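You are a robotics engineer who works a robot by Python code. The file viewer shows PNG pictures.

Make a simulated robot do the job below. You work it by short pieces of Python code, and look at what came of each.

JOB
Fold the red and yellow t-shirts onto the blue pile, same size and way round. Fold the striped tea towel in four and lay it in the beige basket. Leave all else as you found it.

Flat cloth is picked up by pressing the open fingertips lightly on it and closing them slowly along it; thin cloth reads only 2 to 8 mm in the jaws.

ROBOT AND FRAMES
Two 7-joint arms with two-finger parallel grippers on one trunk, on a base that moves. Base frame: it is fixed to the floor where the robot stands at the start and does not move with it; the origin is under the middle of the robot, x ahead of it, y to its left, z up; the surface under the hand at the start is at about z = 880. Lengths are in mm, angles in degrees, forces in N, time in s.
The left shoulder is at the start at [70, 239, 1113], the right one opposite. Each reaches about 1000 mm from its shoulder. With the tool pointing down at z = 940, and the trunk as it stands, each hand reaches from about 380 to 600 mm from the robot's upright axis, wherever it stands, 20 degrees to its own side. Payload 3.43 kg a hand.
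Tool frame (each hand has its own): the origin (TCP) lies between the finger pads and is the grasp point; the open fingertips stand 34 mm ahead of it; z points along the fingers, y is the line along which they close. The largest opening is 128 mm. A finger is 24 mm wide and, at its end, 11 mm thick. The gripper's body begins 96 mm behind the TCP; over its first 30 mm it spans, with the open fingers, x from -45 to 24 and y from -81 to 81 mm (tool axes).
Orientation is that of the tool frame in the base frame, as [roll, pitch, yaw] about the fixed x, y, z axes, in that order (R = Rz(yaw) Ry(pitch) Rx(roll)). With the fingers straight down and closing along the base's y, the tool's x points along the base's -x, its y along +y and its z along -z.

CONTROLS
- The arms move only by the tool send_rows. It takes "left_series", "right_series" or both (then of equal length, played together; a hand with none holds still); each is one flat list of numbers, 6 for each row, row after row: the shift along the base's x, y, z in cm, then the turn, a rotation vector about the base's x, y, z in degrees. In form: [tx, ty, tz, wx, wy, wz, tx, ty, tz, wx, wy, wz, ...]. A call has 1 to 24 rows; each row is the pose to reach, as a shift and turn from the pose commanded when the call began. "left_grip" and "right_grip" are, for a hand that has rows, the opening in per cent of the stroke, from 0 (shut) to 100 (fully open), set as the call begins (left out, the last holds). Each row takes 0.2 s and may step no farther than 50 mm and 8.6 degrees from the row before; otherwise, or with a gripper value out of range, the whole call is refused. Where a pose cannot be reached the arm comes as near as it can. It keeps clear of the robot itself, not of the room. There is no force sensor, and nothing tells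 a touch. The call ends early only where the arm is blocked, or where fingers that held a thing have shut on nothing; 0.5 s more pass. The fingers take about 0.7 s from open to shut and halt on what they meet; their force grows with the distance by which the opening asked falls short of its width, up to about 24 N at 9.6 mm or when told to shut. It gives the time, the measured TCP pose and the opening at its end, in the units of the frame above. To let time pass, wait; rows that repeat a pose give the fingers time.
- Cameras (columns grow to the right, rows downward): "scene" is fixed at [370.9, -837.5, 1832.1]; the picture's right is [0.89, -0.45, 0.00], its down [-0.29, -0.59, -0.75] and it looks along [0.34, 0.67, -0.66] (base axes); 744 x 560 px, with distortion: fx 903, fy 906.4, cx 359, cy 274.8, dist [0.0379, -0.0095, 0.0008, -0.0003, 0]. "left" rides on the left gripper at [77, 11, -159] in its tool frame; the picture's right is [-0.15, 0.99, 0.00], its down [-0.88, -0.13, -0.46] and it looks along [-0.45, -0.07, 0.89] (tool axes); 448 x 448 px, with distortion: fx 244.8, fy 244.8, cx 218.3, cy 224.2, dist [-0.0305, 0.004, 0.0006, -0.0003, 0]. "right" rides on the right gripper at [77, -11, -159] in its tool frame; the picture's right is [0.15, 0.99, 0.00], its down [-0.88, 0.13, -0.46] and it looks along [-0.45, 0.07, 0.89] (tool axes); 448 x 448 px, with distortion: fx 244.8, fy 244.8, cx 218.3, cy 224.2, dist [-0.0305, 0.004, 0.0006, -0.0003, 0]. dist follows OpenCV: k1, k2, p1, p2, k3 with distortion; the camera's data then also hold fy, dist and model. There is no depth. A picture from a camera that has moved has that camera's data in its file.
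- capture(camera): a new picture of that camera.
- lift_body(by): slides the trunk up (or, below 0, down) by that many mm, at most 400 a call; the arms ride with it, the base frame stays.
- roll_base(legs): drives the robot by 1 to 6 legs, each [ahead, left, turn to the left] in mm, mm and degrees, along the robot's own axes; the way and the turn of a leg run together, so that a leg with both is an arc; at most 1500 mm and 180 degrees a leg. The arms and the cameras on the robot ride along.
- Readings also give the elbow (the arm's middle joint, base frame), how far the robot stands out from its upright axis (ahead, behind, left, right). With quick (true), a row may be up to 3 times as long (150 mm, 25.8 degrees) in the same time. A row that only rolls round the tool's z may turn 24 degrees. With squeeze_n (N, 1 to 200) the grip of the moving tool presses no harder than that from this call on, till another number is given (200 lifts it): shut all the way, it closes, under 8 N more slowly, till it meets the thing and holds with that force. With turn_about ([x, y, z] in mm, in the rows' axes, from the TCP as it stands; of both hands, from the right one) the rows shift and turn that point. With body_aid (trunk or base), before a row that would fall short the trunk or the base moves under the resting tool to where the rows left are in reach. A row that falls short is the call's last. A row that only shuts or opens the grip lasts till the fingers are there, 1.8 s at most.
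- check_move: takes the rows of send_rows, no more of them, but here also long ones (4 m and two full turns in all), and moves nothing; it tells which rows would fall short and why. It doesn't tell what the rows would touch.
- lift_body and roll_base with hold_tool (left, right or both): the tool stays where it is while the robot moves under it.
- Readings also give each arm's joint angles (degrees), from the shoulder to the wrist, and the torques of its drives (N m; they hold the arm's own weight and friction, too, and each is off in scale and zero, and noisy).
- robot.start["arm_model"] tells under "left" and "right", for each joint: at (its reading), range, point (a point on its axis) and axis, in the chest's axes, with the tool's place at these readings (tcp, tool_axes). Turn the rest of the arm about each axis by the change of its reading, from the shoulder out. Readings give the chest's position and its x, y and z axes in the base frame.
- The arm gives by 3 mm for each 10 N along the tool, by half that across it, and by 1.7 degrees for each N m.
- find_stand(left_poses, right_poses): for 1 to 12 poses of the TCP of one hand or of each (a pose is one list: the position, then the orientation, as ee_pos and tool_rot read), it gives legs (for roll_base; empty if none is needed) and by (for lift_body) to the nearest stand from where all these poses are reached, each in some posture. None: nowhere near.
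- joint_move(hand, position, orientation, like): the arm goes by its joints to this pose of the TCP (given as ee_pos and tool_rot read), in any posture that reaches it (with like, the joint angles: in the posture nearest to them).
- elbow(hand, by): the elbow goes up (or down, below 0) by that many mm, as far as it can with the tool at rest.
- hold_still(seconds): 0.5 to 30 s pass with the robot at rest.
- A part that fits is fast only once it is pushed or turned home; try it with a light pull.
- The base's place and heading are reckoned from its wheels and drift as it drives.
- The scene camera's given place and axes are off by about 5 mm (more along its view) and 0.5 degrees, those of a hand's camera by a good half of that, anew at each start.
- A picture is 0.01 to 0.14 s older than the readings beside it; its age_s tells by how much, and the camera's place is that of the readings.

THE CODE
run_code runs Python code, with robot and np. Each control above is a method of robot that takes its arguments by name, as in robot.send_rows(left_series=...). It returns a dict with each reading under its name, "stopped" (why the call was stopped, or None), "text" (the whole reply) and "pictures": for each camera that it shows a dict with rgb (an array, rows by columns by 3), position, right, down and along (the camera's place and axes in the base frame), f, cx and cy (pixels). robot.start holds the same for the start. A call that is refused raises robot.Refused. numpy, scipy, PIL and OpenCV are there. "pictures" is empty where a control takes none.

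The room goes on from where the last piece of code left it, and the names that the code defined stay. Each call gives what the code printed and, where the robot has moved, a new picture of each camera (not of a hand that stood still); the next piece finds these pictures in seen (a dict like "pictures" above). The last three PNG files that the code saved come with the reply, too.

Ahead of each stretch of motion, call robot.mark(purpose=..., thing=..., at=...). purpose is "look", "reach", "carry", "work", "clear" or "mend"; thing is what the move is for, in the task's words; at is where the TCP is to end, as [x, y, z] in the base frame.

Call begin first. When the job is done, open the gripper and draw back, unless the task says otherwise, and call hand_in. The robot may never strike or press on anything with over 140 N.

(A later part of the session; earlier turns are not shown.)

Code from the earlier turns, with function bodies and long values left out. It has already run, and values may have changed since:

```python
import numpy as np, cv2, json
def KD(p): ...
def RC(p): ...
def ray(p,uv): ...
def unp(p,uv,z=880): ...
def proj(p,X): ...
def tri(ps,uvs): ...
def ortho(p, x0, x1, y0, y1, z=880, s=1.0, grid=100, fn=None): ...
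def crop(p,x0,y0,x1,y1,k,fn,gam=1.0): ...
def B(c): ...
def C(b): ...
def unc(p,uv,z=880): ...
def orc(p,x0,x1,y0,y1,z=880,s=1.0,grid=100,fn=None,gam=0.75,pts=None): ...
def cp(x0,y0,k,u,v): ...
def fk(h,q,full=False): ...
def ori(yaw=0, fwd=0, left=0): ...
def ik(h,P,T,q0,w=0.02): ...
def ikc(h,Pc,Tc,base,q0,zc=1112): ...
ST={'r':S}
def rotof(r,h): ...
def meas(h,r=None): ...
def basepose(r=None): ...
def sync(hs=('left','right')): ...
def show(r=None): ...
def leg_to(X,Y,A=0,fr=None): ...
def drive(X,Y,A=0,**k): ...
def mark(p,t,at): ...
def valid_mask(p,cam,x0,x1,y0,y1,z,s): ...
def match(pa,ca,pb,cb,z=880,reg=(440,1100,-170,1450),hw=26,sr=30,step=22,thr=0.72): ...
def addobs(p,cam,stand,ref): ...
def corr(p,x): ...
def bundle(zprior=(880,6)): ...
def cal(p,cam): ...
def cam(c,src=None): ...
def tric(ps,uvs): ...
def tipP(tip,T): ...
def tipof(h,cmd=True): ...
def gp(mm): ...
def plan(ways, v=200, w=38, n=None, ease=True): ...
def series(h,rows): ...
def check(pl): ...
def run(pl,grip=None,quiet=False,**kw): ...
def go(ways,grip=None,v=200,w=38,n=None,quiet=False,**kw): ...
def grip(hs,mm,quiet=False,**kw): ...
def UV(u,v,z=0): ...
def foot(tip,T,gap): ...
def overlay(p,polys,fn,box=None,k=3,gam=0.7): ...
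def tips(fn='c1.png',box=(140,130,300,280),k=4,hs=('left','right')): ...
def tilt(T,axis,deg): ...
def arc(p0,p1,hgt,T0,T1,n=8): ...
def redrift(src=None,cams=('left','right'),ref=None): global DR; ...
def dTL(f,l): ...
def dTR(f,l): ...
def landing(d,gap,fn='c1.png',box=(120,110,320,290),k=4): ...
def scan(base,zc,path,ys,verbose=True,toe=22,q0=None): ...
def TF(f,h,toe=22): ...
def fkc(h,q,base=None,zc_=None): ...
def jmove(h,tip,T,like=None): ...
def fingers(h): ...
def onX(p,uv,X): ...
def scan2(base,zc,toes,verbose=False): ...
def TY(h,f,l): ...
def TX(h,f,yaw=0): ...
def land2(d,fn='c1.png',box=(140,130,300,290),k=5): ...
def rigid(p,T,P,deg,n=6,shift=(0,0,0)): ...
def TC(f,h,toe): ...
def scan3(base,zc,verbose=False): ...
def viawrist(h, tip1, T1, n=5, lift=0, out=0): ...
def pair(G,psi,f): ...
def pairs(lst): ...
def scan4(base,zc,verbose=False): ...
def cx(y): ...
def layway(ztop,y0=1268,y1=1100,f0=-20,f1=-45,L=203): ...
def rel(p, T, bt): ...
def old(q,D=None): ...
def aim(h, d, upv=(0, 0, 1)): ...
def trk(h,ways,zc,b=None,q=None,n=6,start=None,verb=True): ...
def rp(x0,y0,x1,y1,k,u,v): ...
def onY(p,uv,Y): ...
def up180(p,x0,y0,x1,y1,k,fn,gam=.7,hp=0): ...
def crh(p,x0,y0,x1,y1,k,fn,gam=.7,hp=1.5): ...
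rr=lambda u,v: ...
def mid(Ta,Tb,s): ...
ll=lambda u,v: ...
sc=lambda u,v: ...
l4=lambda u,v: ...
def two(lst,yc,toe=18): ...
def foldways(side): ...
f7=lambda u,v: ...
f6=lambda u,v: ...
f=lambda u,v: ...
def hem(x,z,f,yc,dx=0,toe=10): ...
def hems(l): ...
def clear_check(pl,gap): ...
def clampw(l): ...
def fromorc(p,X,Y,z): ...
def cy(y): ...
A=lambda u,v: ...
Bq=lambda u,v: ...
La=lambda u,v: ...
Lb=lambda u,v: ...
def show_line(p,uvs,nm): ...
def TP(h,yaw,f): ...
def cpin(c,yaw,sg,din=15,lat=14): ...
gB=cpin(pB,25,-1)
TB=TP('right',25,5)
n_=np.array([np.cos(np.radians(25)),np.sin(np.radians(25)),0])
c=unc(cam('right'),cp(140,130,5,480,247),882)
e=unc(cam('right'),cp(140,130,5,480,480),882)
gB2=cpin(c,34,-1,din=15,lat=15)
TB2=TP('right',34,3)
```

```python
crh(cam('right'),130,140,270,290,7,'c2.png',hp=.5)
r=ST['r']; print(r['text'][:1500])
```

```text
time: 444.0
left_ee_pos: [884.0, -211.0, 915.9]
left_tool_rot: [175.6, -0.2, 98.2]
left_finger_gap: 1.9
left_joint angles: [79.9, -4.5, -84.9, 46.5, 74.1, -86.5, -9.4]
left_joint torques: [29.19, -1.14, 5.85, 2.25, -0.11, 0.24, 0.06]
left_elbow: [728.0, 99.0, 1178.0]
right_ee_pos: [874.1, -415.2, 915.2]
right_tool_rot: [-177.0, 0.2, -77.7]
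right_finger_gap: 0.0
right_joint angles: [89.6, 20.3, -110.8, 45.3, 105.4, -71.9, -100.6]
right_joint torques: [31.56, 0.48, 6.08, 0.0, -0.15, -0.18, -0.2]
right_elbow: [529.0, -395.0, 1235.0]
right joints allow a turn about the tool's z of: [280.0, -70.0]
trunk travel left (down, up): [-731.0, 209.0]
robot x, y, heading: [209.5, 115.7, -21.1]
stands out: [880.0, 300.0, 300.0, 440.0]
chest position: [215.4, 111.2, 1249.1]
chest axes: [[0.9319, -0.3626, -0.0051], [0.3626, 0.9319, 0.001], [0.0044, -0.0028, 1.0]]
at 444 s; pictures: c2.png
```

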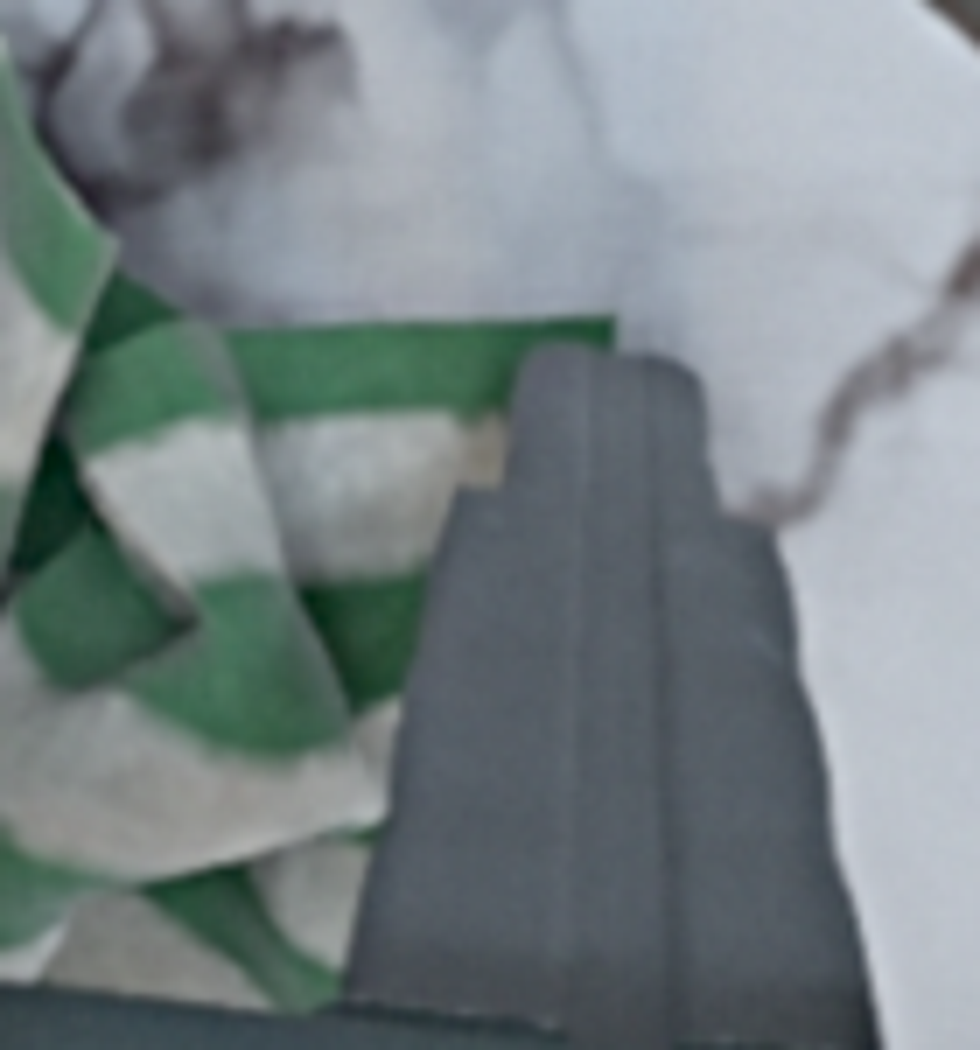

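```python
c=unc(cam('right'),cp(130,140,7,613,318),881.5); e=unc(cam('right'),cp(130,140,7,240,330),881.5); yw=np.degrees(np.arctan2((e-c)[1],(e-c)[0])); print(c,e,yw)
gB3=cpin(c,yw,-1,din=21,lat=15); gB3[2]=879.8; TB3=TP('right',yw,0); print(gB3)
mark('mend','striped tea towel',gB3)
r=go({'right':[(gB2+[0,0,9],TB2),(gB3+[0,0,12],TB3)]},grip=30,n=5,squeeze_n=16)
```

```text
[976.93796765 -73.33442926 881.5       ] [1007.88658616  -41.84146769  881.5       ] 45.499471179209245
[980.95854074 -47.84256797 879.8       ]
t 446.2 stopped None base [151.6 185.2   0.7] chest z 1249.1
  left [899.2 132.3 915.9] zdir [ 0.06  0.04 -1.  ] ydir [0.86 0.5  0.08] gap 1.9 q [80, -4, -85, 47, 74, -87, -9] err [ 0.2 -1.  -0. ]
  right [981.2 -48.7 926.3] zdir [ 0.  0. -1.] ydir [-0.7  -0.71 -0.  ] gap 30.0 q [88, 13, -109, 32, 105, -78, -118] err [ 0.2 -0.9  0.5]
at 446 s; pictures: scene, right
```

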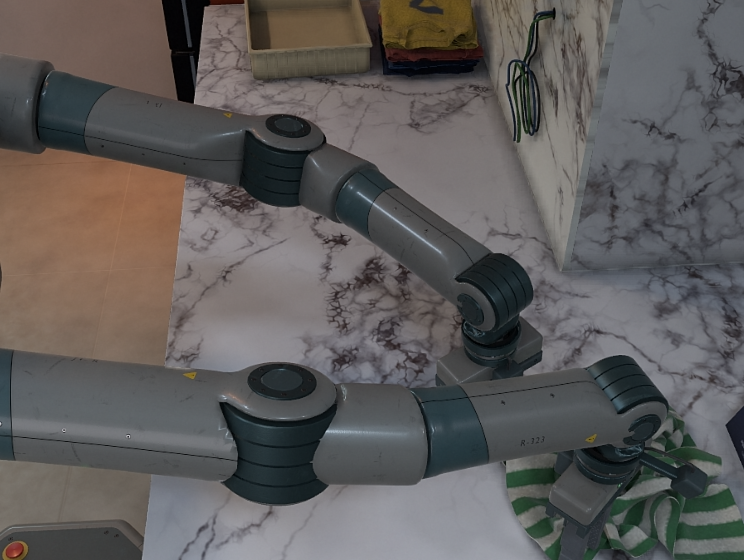

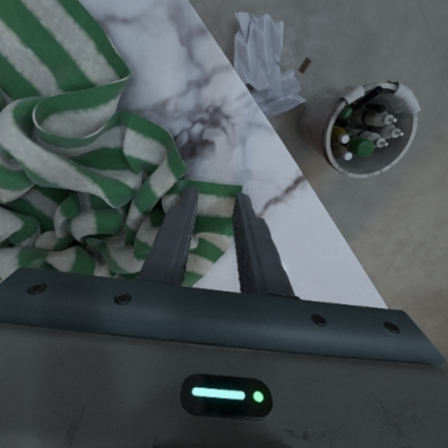

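```python
land2({'right':(gB3+[0,0,2],TB3,30)},box=(140,130,300,290),k=5)
```

```text
at 446 s; pictures: c1.png
```

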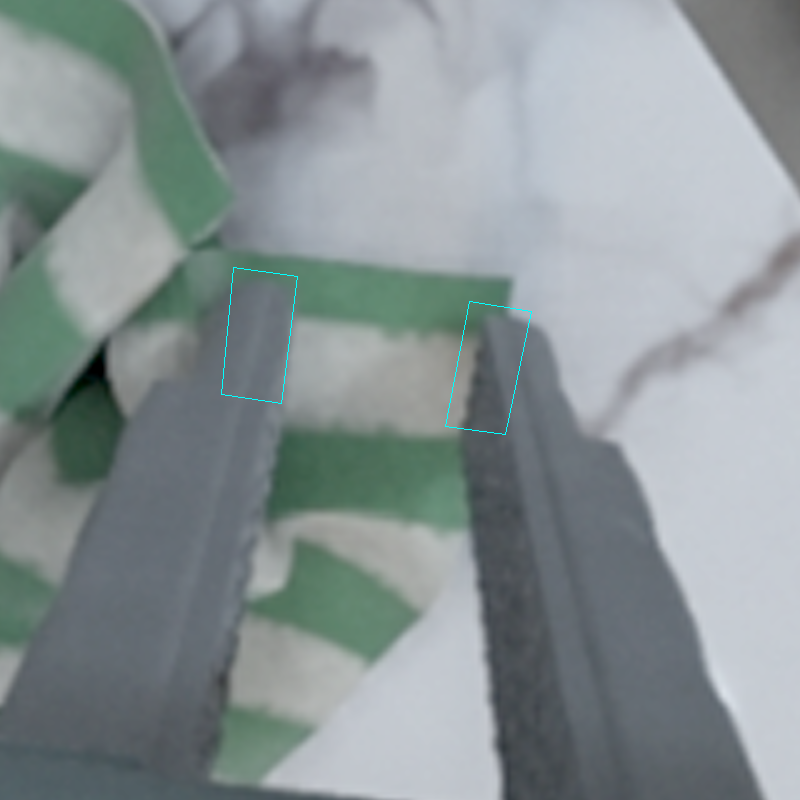

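```python
gB3=gB3+[-1,-0.5,0]
r=go({'right':[(gB3,TB3)]},n=3,quiet=False); print(r['right_joint torques'])
r=grip(['right'],0,squeeze_n=16)
```

```text
t 447.2 stopped None base [151.6 185.2   0.7] chest z 1249.2
  left [898.8 132.6 916.3] zdir [ 0.06  0.04 -1.  ] ydir [0.86 0.5  0.08] gap 1.9 q [80, -4, -85, 47, 74, -87, -9] err [-0.1 -0.7  0.4]
  right [980.6 -49.4 916.7] zdir [ 0.  0. -1.] ydir [-0.7  -0.71 -0.01] gap 29.9 q [87, 13, -108, 31, 105, -78, -118] err [ 0.6 -1.   2.9]
[31.19, 0.88, 4.69, -0.23, -0.28, -0.21, -0.23]
t 448.4 stopped None base [151.6 185.2   0.7] chest z 1249.1
  left [899.  132.7 915.9] zdir [ 0.06  0.04 -1.  ] ydir [0.86 0.5  0.08] gap 1.9 q [80, -5, -85, 46, 74, -86, -9] err [ 0.1 -0.7 -0. ]
  right [980.5 -49.  916.7] zdir [ 0.  0. -1.] ydir [-0.7  -0.71 -0.  ] gap 0.0 q [87, 13, -108, 31, 105, -78, -118] err [ 0.5 -0.6  2.9]
at 448 s; pictures: scene, right
```

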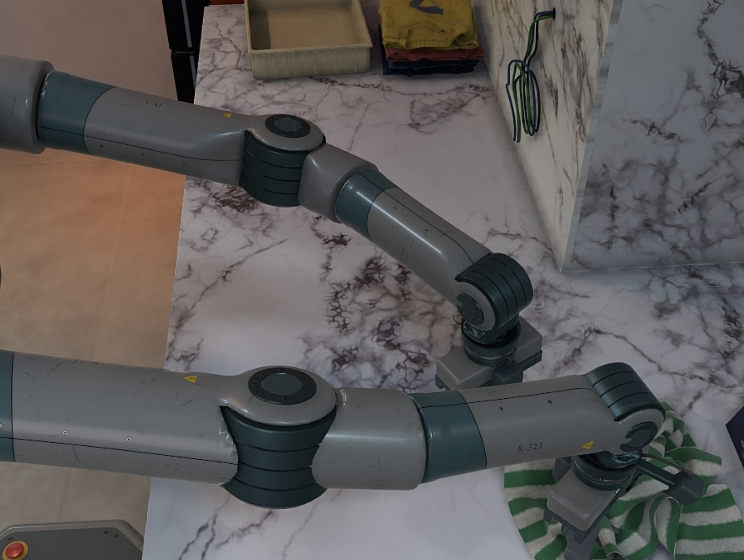

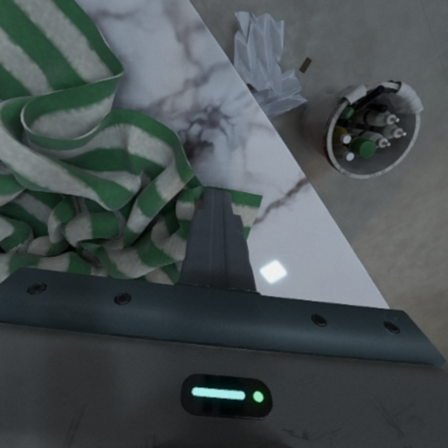

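```python
crh(cam('right'),130,140,290,290,7,'c2.png',hp=.5)
```

```text
at 448 s; pictures: c2.png
```

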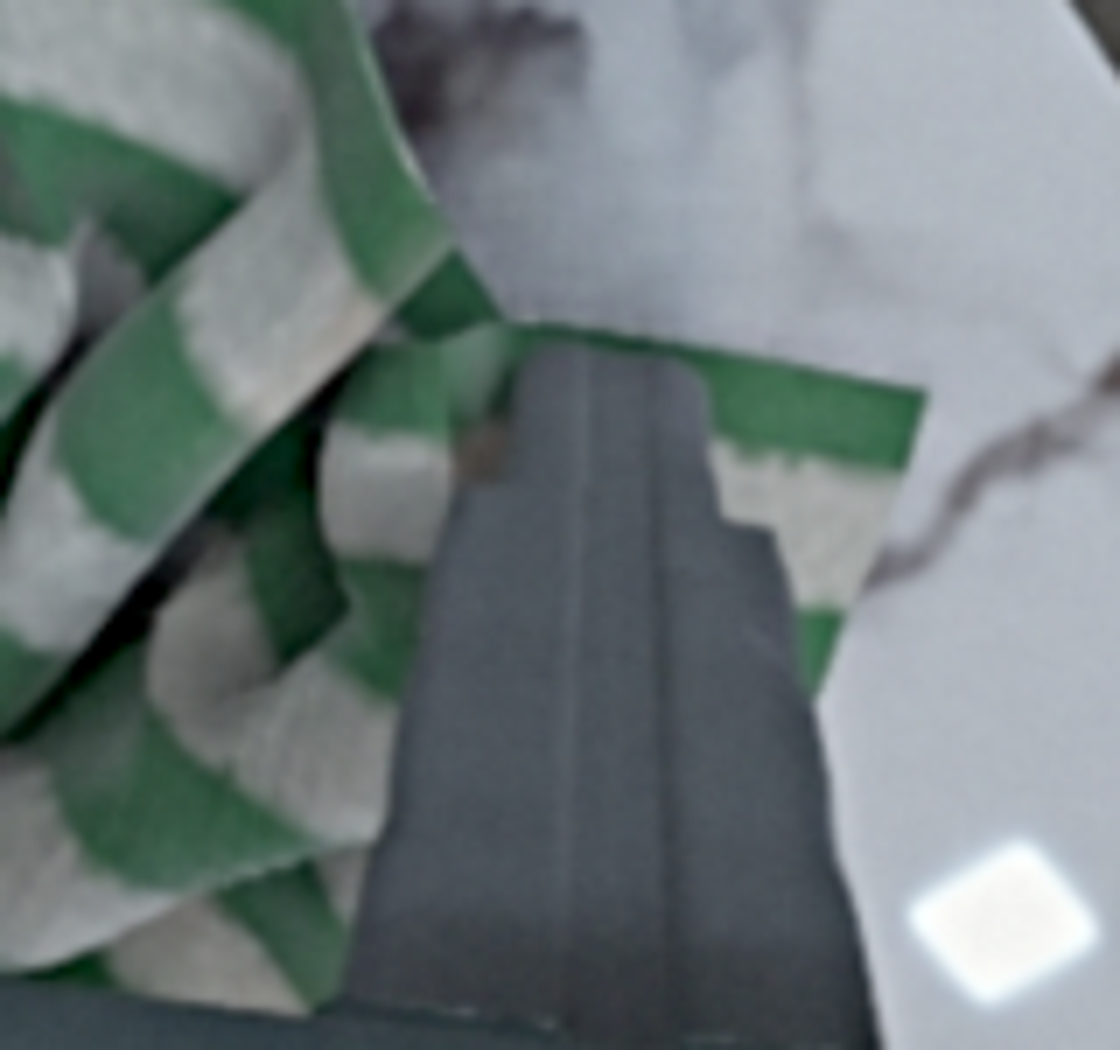

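```python
TB4=TP('right',36,0)
p1=gB3+[-46,-12,0.6]
mark('mend','striped tea towel',p1)
r=go({'right':[(p1,TB4)]},v=60,quiet=False)
r=go({'right':[(p1+[0,0,12],TB4),(p1+[-8,-6,18],TB4)]},v=60,quiet=True)
r=grip(['right'],40,squeeze_n=16)
```

```text
t 449.6 stopped None base [151.6 185.2   0.7] chest z 1249.7
  left [899.  132.3 916. ] zdir [ 0.06  0.04 -1.  ] ydir [0.86 0.5  0.08] gap 1.9 q [80, -5, -85, 46, 74, -86, -9] err [ 0.1 -1.   0.1]
  right [933.5 -61.  916.7] zdir [ 0.01  0.   -1.  ] ydir [-0.81 -0.59 -0.01] gap 0.0 q [92, 24, -112, 56, 104, -72, -96] err [-0.5 -0.6  2.3]
t 452.3 stopped None base [151.6 185.2   0.7] chest z 1249.7
  left [899.4 132.4 915.8] zdir [ 0.06  0.04 -1.  ] ydir [0.86 0.5  0.08] gap 1.9 q [80, -4, -85, 47, 74, -86, -9] err [ 0.4 -1.  -0.1]
  right [926.1 -67.7 932.1] zdir [-0.  0. -1.] ydir [-0.81 -0.59 -0.  ] gap 40.0 q [93, 26, -112, 59, 103, -74, -95] err [ 0.1 -1.4 -0.3]
at 452 s; pictures: scene, right
```

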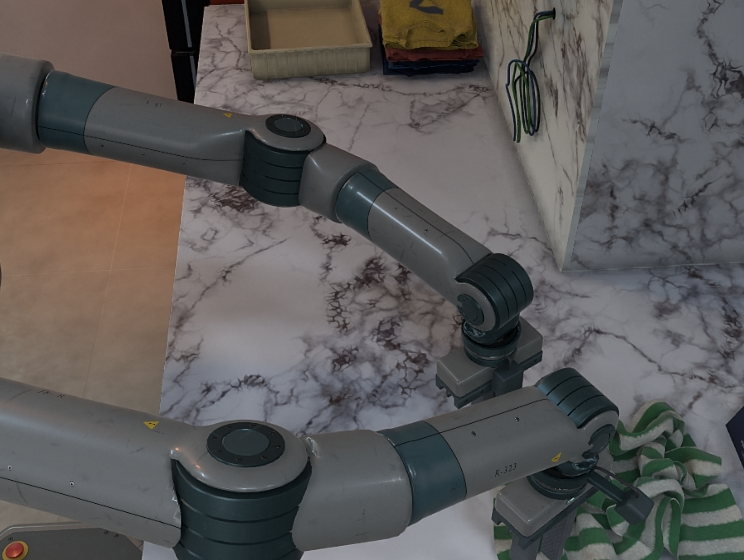

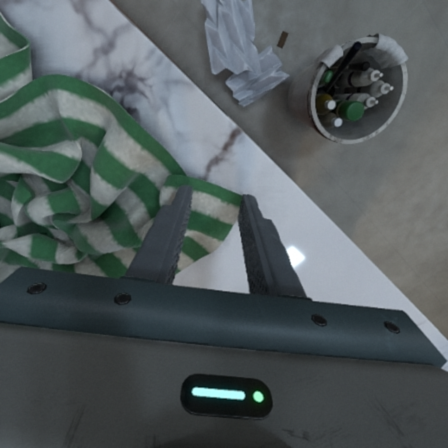

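```python
crh(cam('right'),120,130,290,290,7,'c2.png',hp=.5)
orc(cam('right'),860,1060,-130,70,z=882,s=5,grid=20,fn='c1.png')
```

```text
at 452 s; pictures: c2.png, c1.png
```

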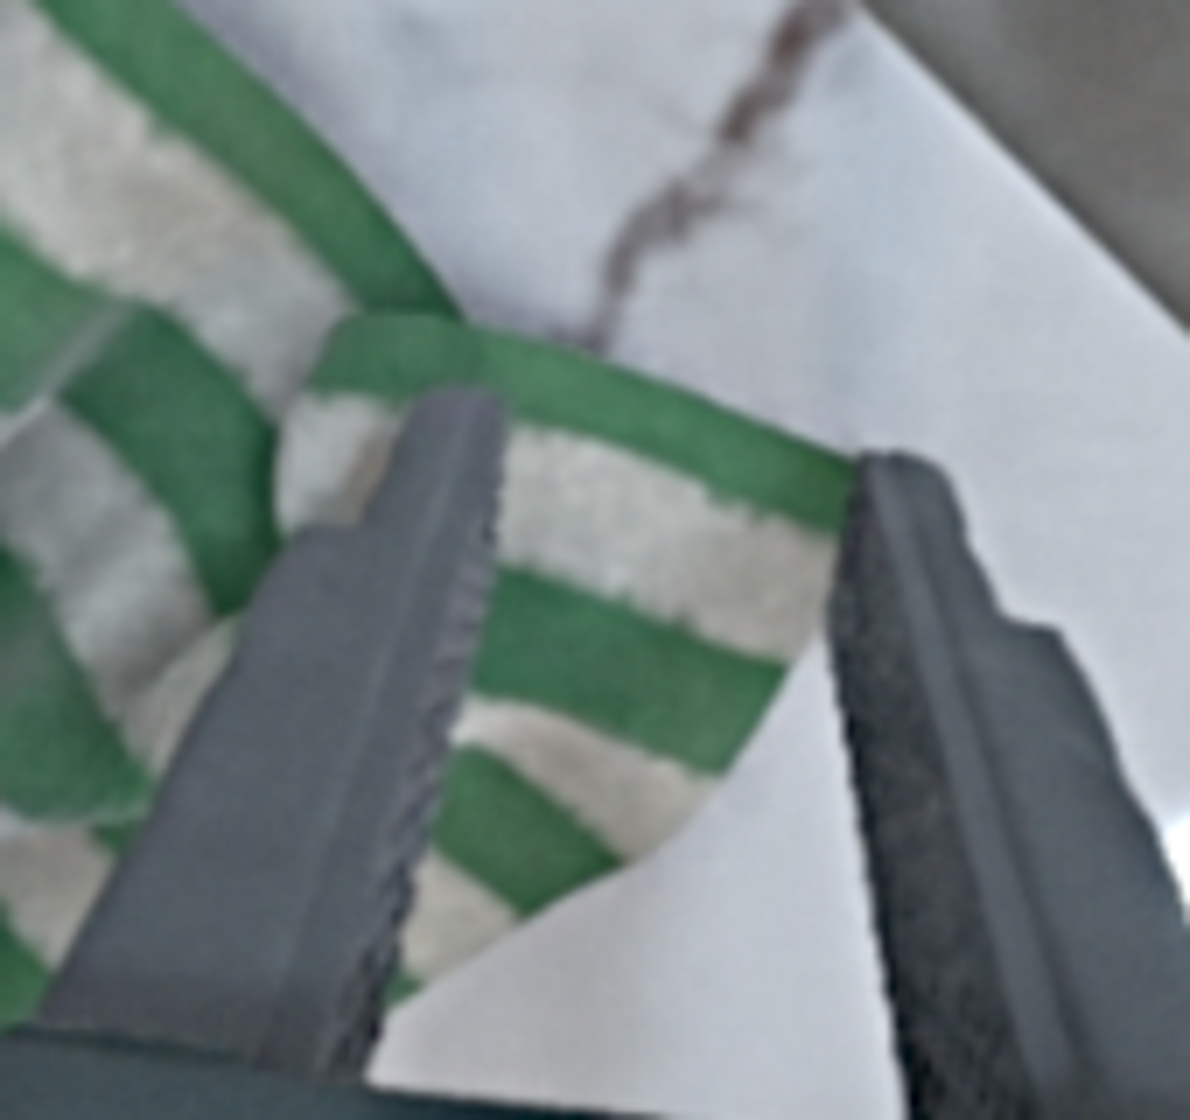

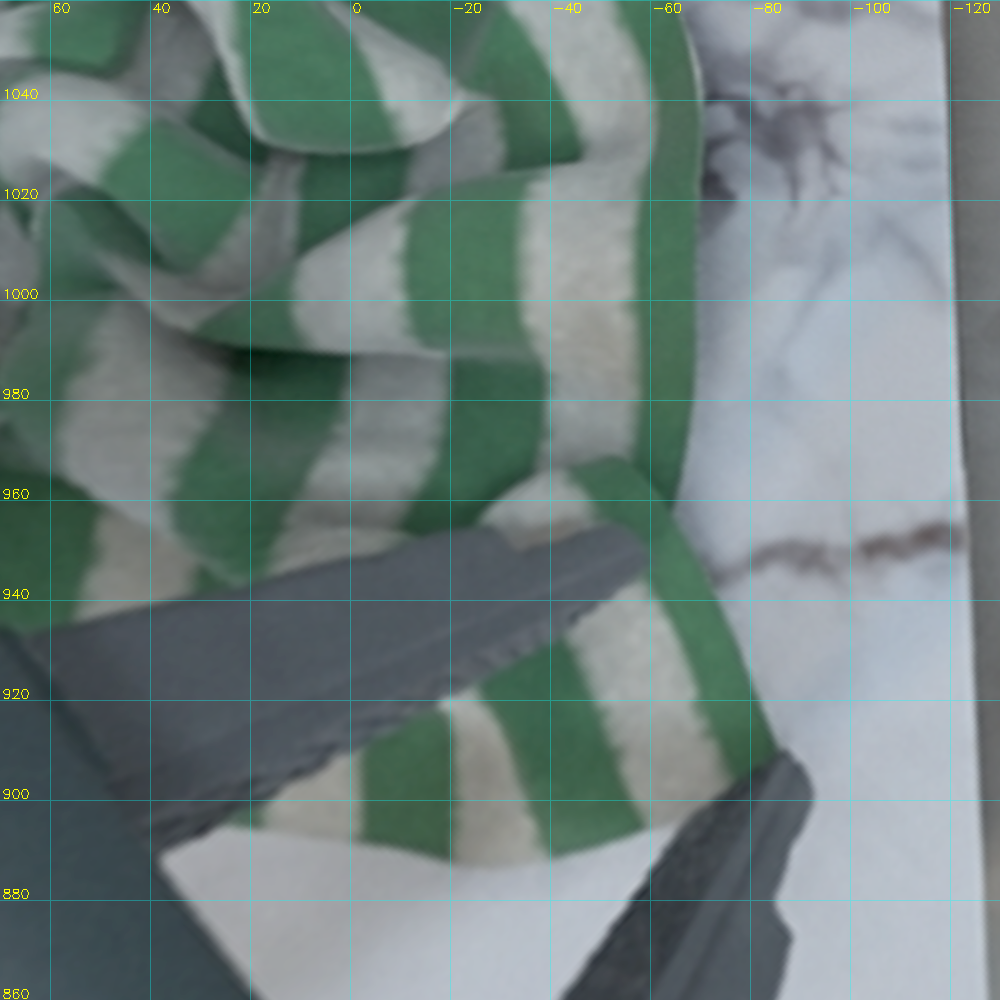

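```python
c=np.array([906,-86.5,882.]); g=cpin(c,24,-1,din=7,lat=16); g[2]=880.0; T0=TP('right',24,1); T1=TP('right',8,1)
p1=g+[-80,2,0]
mark('mend','striped tea towel',p1)
r=go({'right':[(g+[0,0,10],T0),(g,T0)]},grip=4,n=6,squeeze_n=200); print(r['right_joint torques'])
r=go({'right':[(p1,T1)]},v=70); print(r['right_joint torques'])
r=go({'right':[(p1+[0,0,10],T1),(p1+[8,2,22],T1)]},v=60,quiet=True)
r=grip(['right'],34)
```

```text
t 453.9 stopped None base [151.6 185.2   0.7] chest z 1249.5
  left [899.1 132.4 916. ] zdir [ 0.06  0.04 -1.  ] ydir [0.86 0.5  0.08] gap 1.9 q [80, -4, -85, 47, 74, -86, -9] err [ 0.2 -0.9  0.1]
  right [905.8 -71.1 915.5] zdir [ 0.02  0.01 -1.  ] ydir [-0.91 -0.41 -0.02] gap 4.0 q [94, 29, -114, 66, 102, -69, -79] err [ 0.4 -1.8  1.5]
[29.73, 0.02, 7.86, 0.29, -0.27, -0.23, -0.16]
t 455.6 stopped None base [151.6 185.2   0.7] chest z 1249.2
  left [899.1 132.5 915.9] zdir [ 0.06  0.04 -1.  ] ydir [0.86 0.5  0.08] gap 1.9 q [80, -5, -85, 46, 74, -86, -10] err [ 0.1 -0.9 -0. ]
  right [825.9 -68.5 915.4] zdir [ 0.02  0.01 -1.  ] ydir [-0.99 -0.14 -0.02] gap 3.9 q [98, 36, -118, 88, 96, -66, -48] err [ 0.6 -1.4  1.4]
[26.4, -0.58, 8.16, 1.32, 0.08, -0.46, -0.17]
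t 457.2 stopped None base [151.6 185.2   0.7] chest z 1249.2
  left [899.2 132.4 915.8] zdir [ 0.06  0.04 -1.  ] ydir [0.86 0.5  0.08] gap 1.9 q [80, -4, -85, 46, 74, -86, -9] err [ 0.3 -0.9 -0.1]
  right [833.3 -66.2 936.9] zdir [ 0.02  0.01 -1.  ] ydir [-0.99 -0.14 -0.02] gap 34.0 q [99, 36, -117, 87, 98, -68, -50] err [-0.  -1.1  0.9]
at 457 s; pictures: scene, right
```

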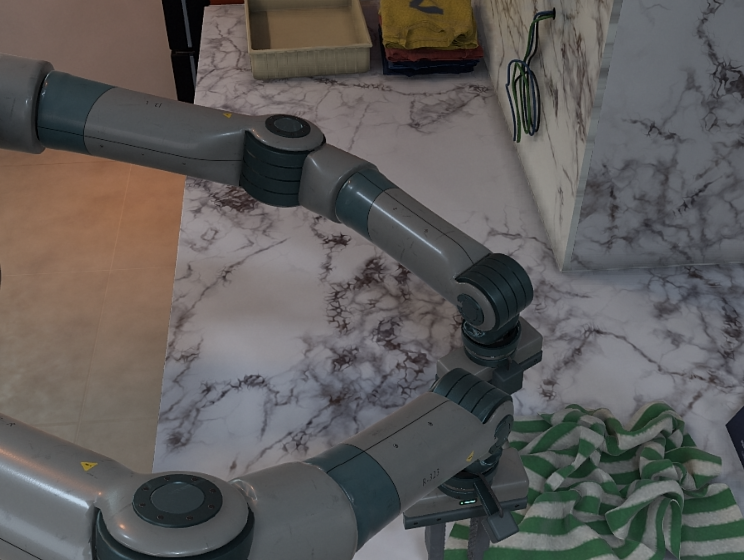

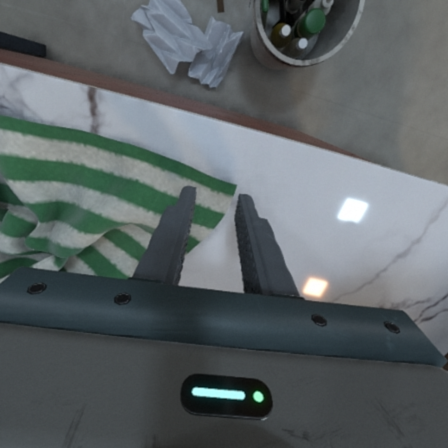

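```python
crh(cam('right'),100,130,290,290,6,'c2.png',hp=.5)
orc(cam('right'),780,1000,-130,70,z=881.5,s=5,grid=20,fn='c1.png')
```

```text
at 457 s; pictures: c2.png, c1.png
```

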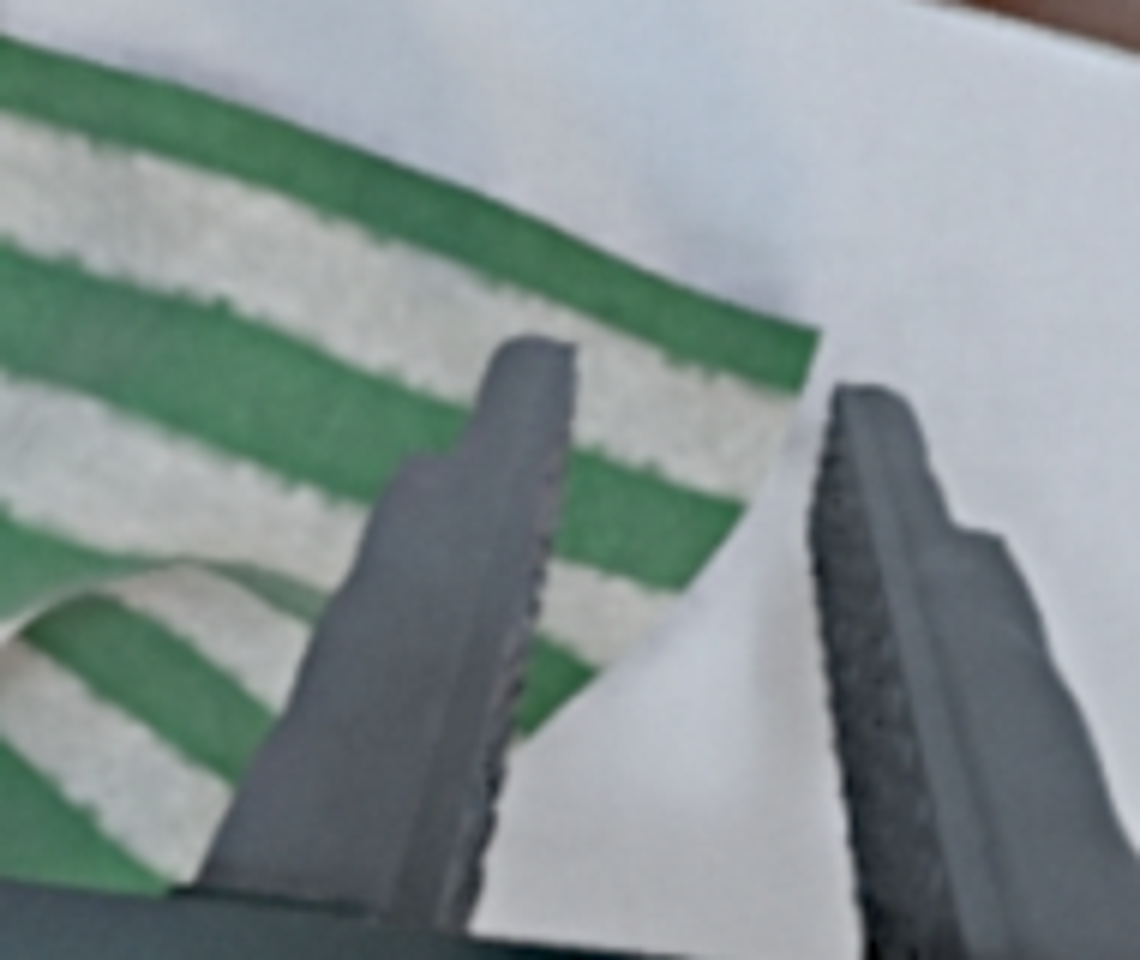

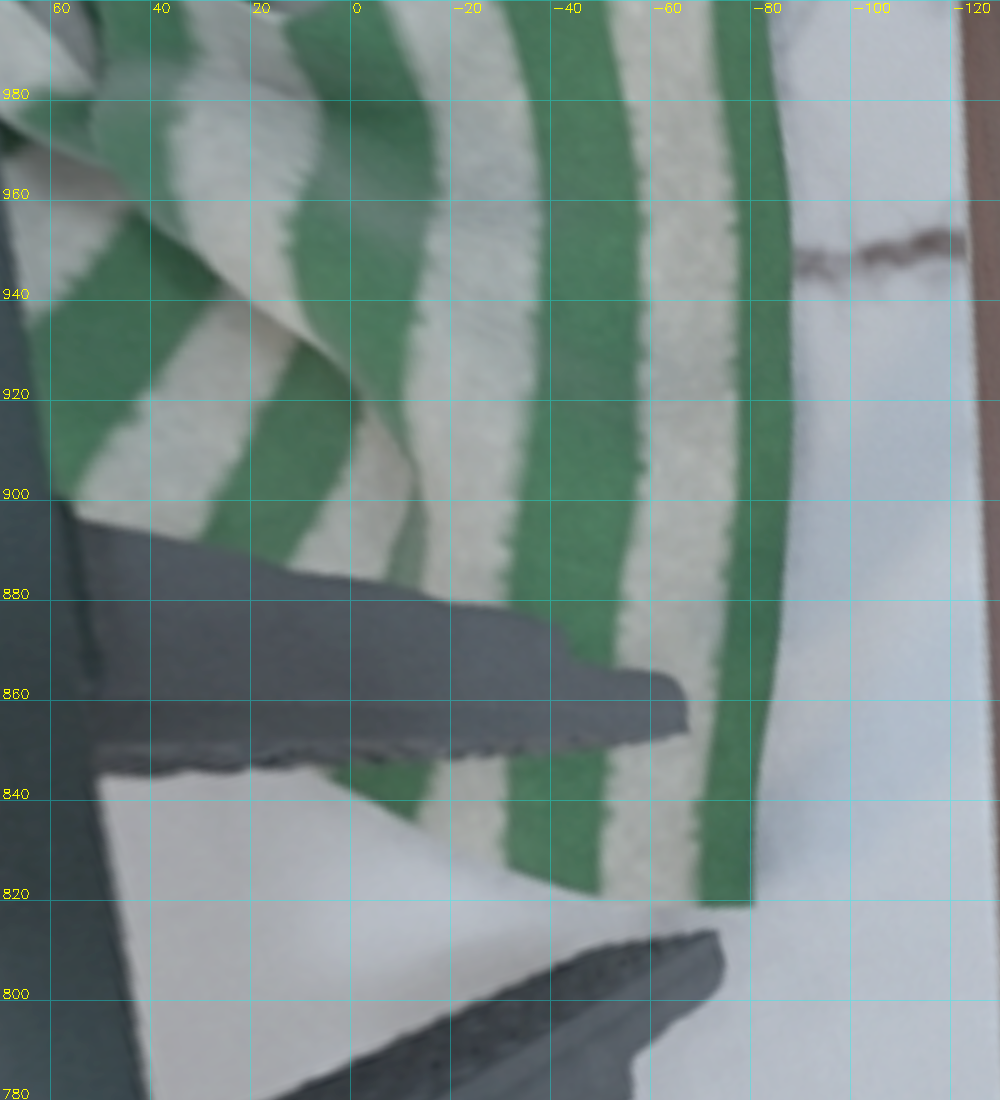

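```python
gB5=cpin(np.array([818.5,-80.5,0]),-3,-1,din=24,lat=15.5); gB5[2]=879.6; TB5=TP('right',-3,0)
mark('reach','striped tea towel',gB5)
r=go({'right':[(gB5+[0,0,8],TB5),(gB5,TB5)]},n=4); print(r['right_joint torques'])
r=grip(['right'],0,squeeze_n=6)
```

```text
t 458.5 stopped None base [151.6 185.2   0.7] chest z 1249.2
  left [898.9 132.5 916.3] zdir [ 0.06  0.04 -1.  ] ydir [0.86 0.5  0.08] gap 1.9 q [80, -4, -85, 46, 74, -86, -9] err [-0.1 -0.8  0.4]
  right [843.5 -67.8 915.5] zdir [ 0.  0. -1.] ydir [-1.    0.05 -0.  ] gap 34.0 q [97, 34, -118, 83, 100, -67, -41] err [ 0.2 -1.5  1.9]
[26.82, -0.99, 8.26, 0.29, -0.08, -0.34, -0.15]
t 461.1 stopped None base [151.6 185.2   0.7] chest z 1249.1
  left [899.1 132.5 915.9] zdir [ 0.06  0.04 -1.  ] ydir [0.86 0.5  0.08] gap 1.9 q [80, -5, -85, 46, 74, -86, -9] err [ 0.1 -0.9 -0. ]
  right [843.5 -67.8 915.5] zdir [ 0.  0. -1.] ydir [-1.    0.06 -0.  ] gap 0.0 q [97, 34, -118, 83, 100, -67, -41] err [ 0.2 -1.5  1.9]
at 461 s; pictures: scene, right
```

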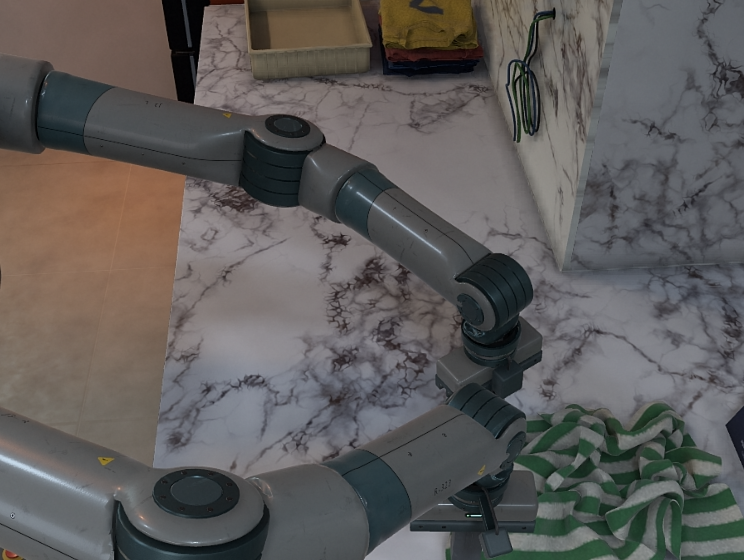

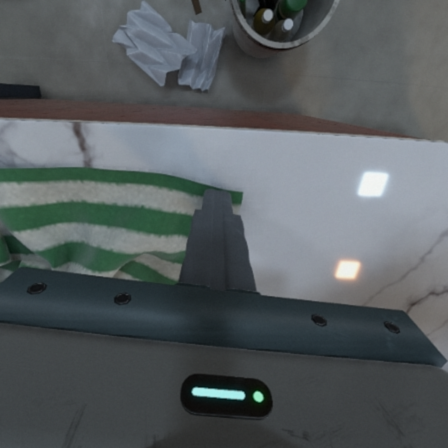

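```python
c=unc(cam('right'),(243,192),881.5); print(c)
gB6=cpin(c,-3,-1,din=25.5,lat=15.5); gB6[2]=879.3; TB6=TP('right',-3,1.0)
mark('mend','striped tea towel',gB6)
r=go({'right':[(gB5+[0,0,8],TB5),(gB6+[0,0,20],TB6)]},n=3,quiet=True)
r=grip(['right'],54,squeeze_n=16)
```

```text
[821.46318303 -79.9964313  881.5       ]
t 462.9 stopped None base [151.6 185.2   0.7] chest z 1249.1
  left [899.3 132.3 915.8] zdir [ 0.06  0.04 -1.  ] ydir [0.86 0.5  0.08] gap 1.9 q [80, -4, -85, 47, 74, -86, -9] err [ 0.3 -1.  -0.1]
  right [847.3 -67.  934.2] zdir [ 0.02 -0.   -1.  ] ydir [-1.    0.06 -0.02] gap 53.8 q [99, 34, -117, 84, 99, -68, -40] err [ 0.1 -1.2  0.9]
at 463 s; pictures: scene, right
```

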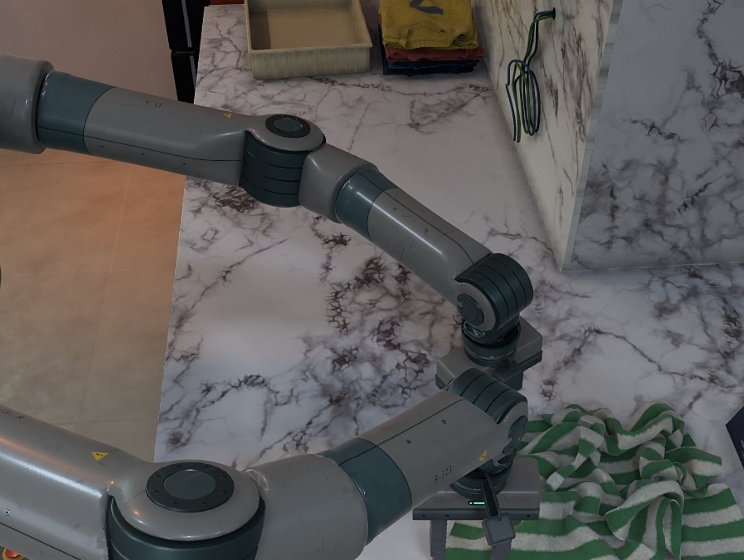

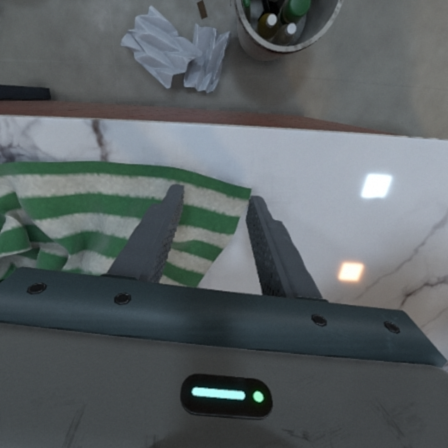

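```python
land2({'right':(gB6+[0,0,2],TB6,54)},box=(100,130,300,290),k=6)
```

```text
at 463 s; pictures: c1.png
```

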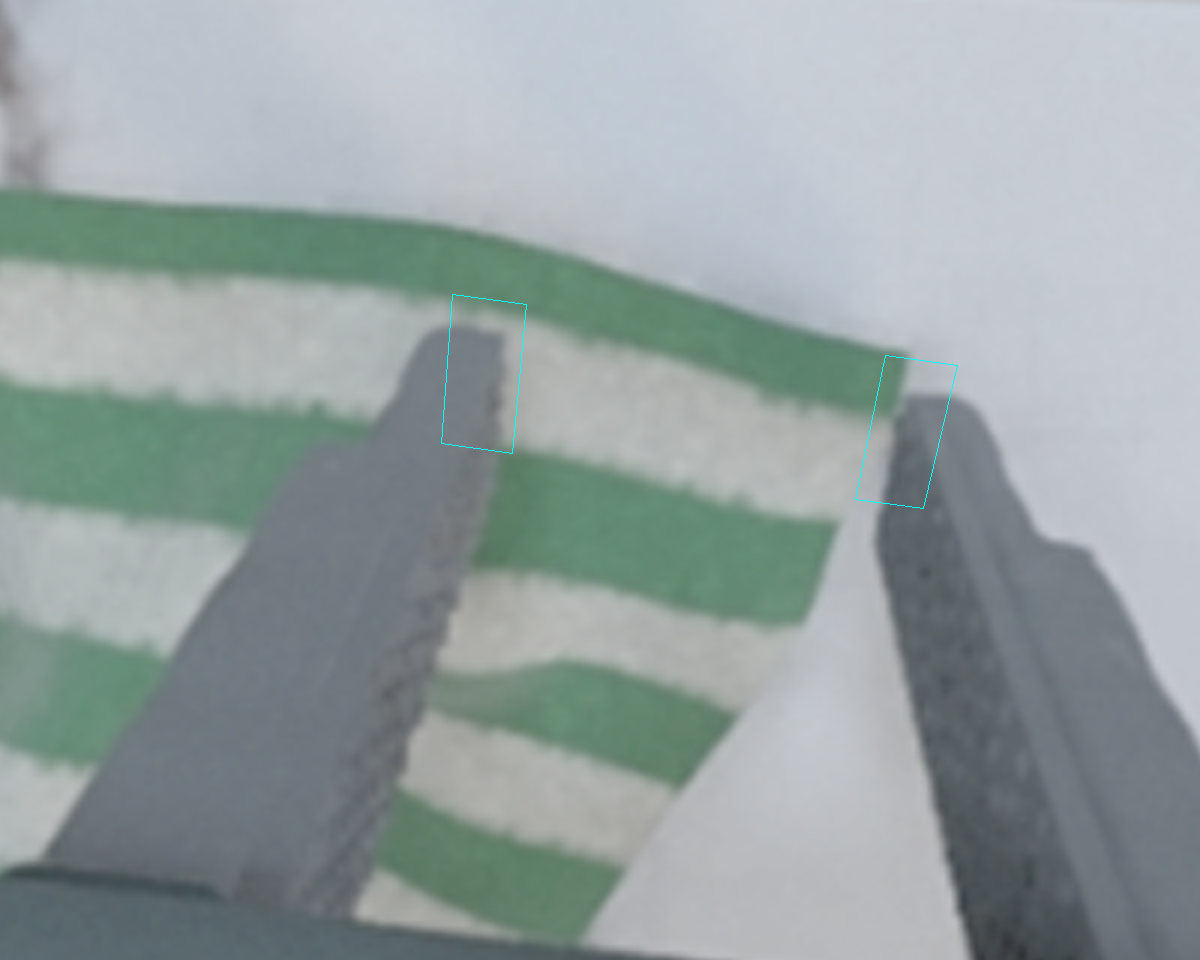

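```python
c=unc(cam('right'),cp(100,130,6,908,353),881.5); print(c)
gB6=cpin(c,-4,-1,din=25.5,lat=15); gB6[2]=879.0; TB6=TP('right',-4,1.0)
r=go({'right':[(gB6+[0,0,12],TB6),(gB6,TB6)]},n=4,grip=58); print(r['right_joint torques'])
p=robot.capture(camera='right')['pictures']['right']
crh(cal(p,'right'),100,130,300,290,6,'c1.png',hp=.5)
```

```text
[816.89126244 -77.25470656 881.5       ]
t 464.0 stopped None base [151.6 185.2   0.7] chest z 1250.0
  left [899.3 132.3 915.8] zdir [ 0.06  0.04 -1.  ] ydir [0.86 0.5  0.08] gap 1.9 q [80, -4, -85, 46, 74, -86, -9] err [ 0.3 -1.  -0.1]
  right [843.5 -65.3 914.8] zdir [ 0.02 -0.   -1.  ] ydir [-1.    0.06 -0.02] gap 57.8 q [98, 34, -119, 84, 99, -66, -39] err [ 0.7 -1.3  1.8]
[27.97, -0.01, 8.36, 0.69, -0.11, -0.18, -0.18]
at 464 s; pictures: scene, right, c1.png
```

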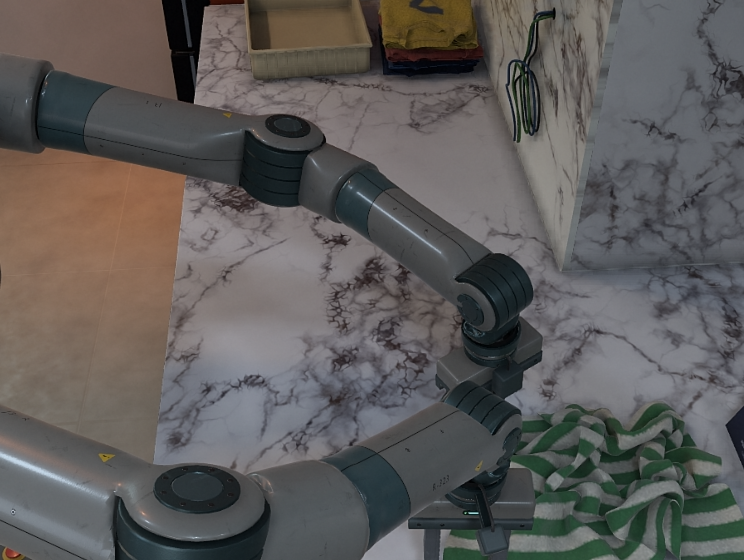

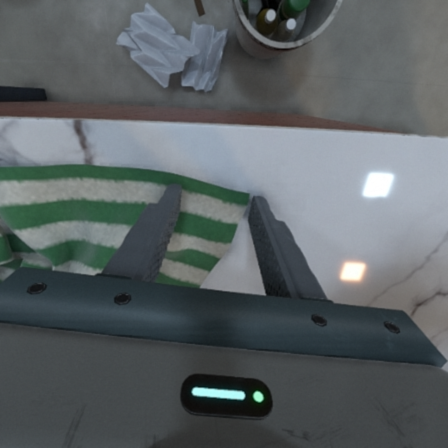

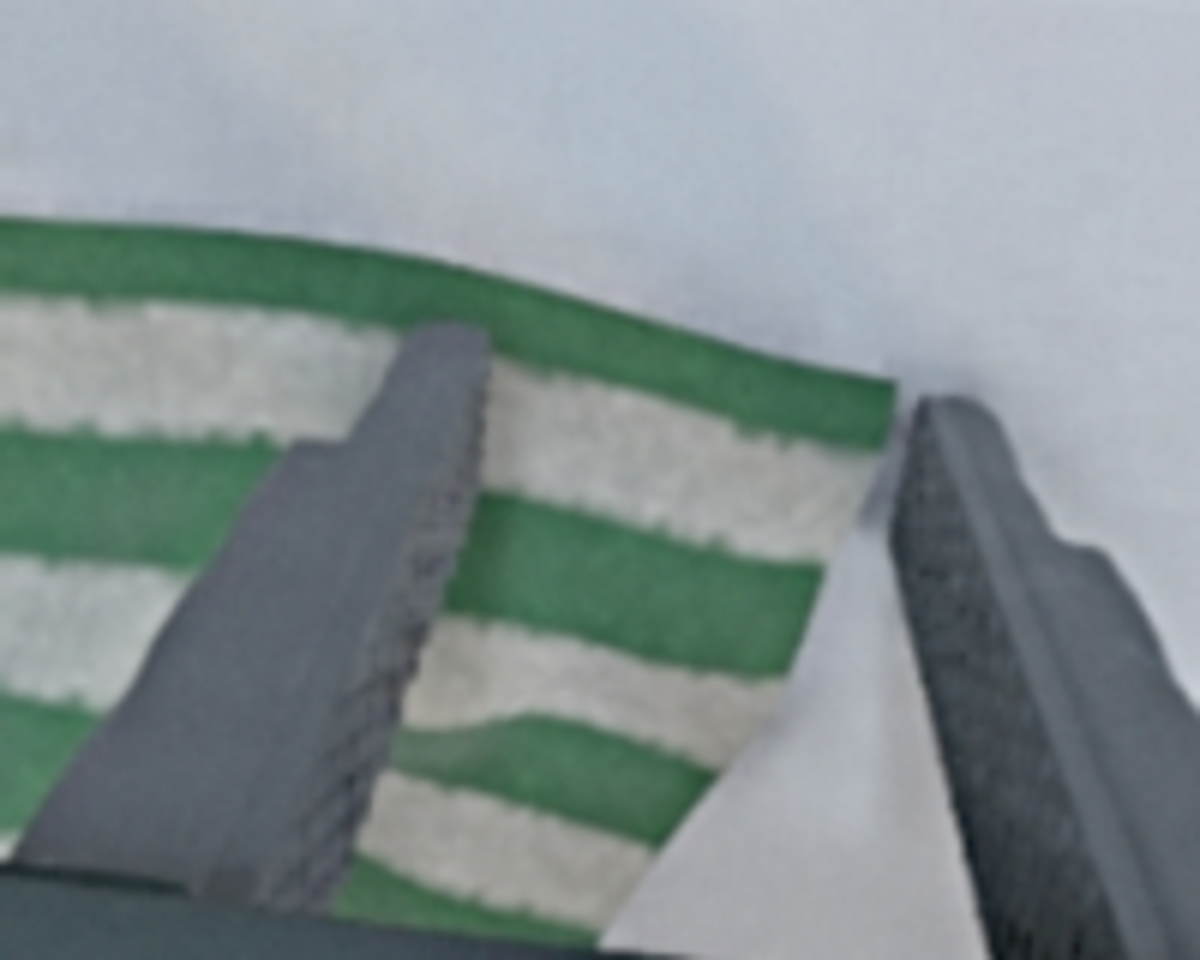

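```python
r=grip(['right'],38,squeeze_n=7)
p=robot.capture(camera='right')['pictures']['right']
crh(cal(p,'right'),100,130,300,290,6,'c1.png',hp=.5)
```

```text
t 465.6 stopped None base [151.6 185.2   0.7] chest z 1250.0
  left [899.1 132.4 915.8] zdir [ 0.06  0.04 -1.  ] ydir [0.86 0.5  0.08] gap 1.9 q [80, -5, -85, 46, 74, -86, -10] err [ 0.2 -0.9 -0.1]
  right [843.3 -65.1 914.9] zdir [ 0.02  0.   -1.  ] ydir [-1.    0.07 -0.02] gap 37.7 q [98, 34, -119, 84, 98, -66, -39] err [ 0.5 -1.1  1.9]
at 466 s; pictures: scene, right, c1.png
```

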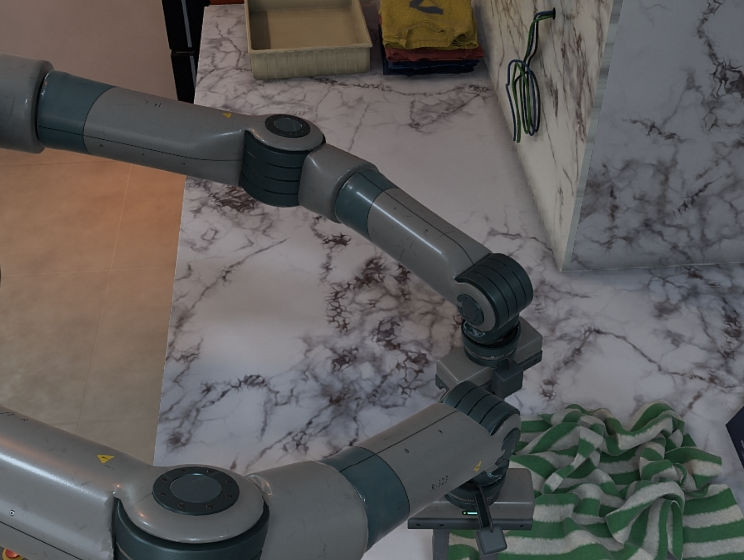

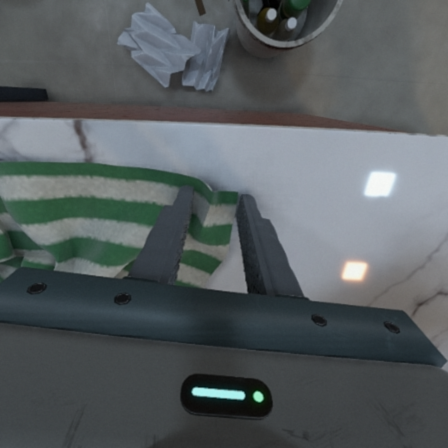

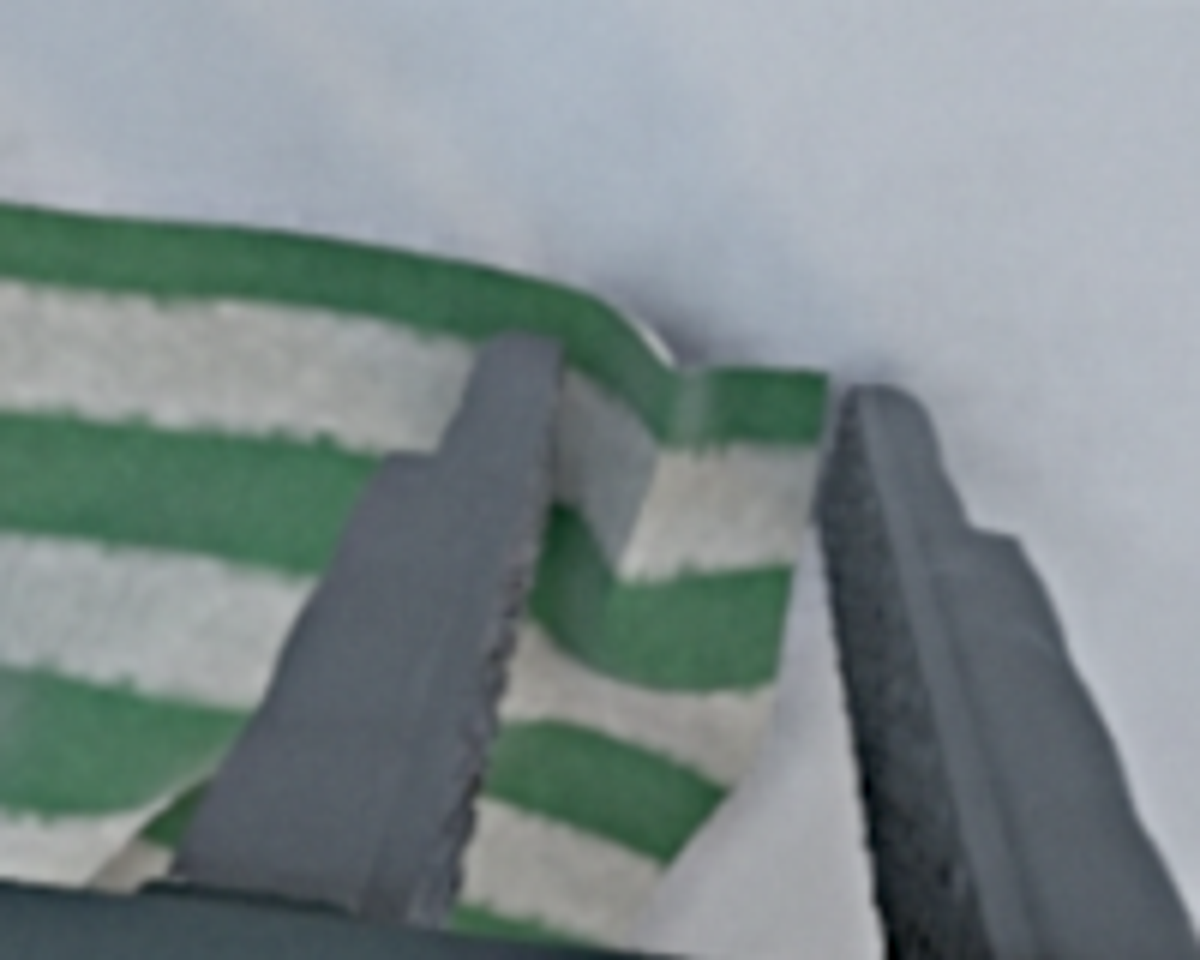

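```python
r=grip(['right'],0,squeeze_n=16)
p=robot.capture(camera='right')['pictures']['right']
crh(cal(p,'right'),140,150,290,270,8,'c1.png',hp=.5)
```

```text
t 467.3 stopped None base [151.6 185.2   0.7] chest z 1250.0
  left [898.9 132.5 916.1] zdir [ 0.06  0.04 -1.  ] ydir [0.86 0.5  0.08] gap 1.9 q [80, -5, -85, 46, 74, -86, -10] err [-0.1 -0.8  0.2]
  right [843.1 -65.3 915.2] zdir [ 0.02  0.   -1.  ] ydir [-1.    0.07 -0.02] gap 14.3 q [97, 34, -118, 84, 99, -66, -39] err [ 0.3 -1.2  2.2]
at 467 s; pictures: scene, right, c1.png
```

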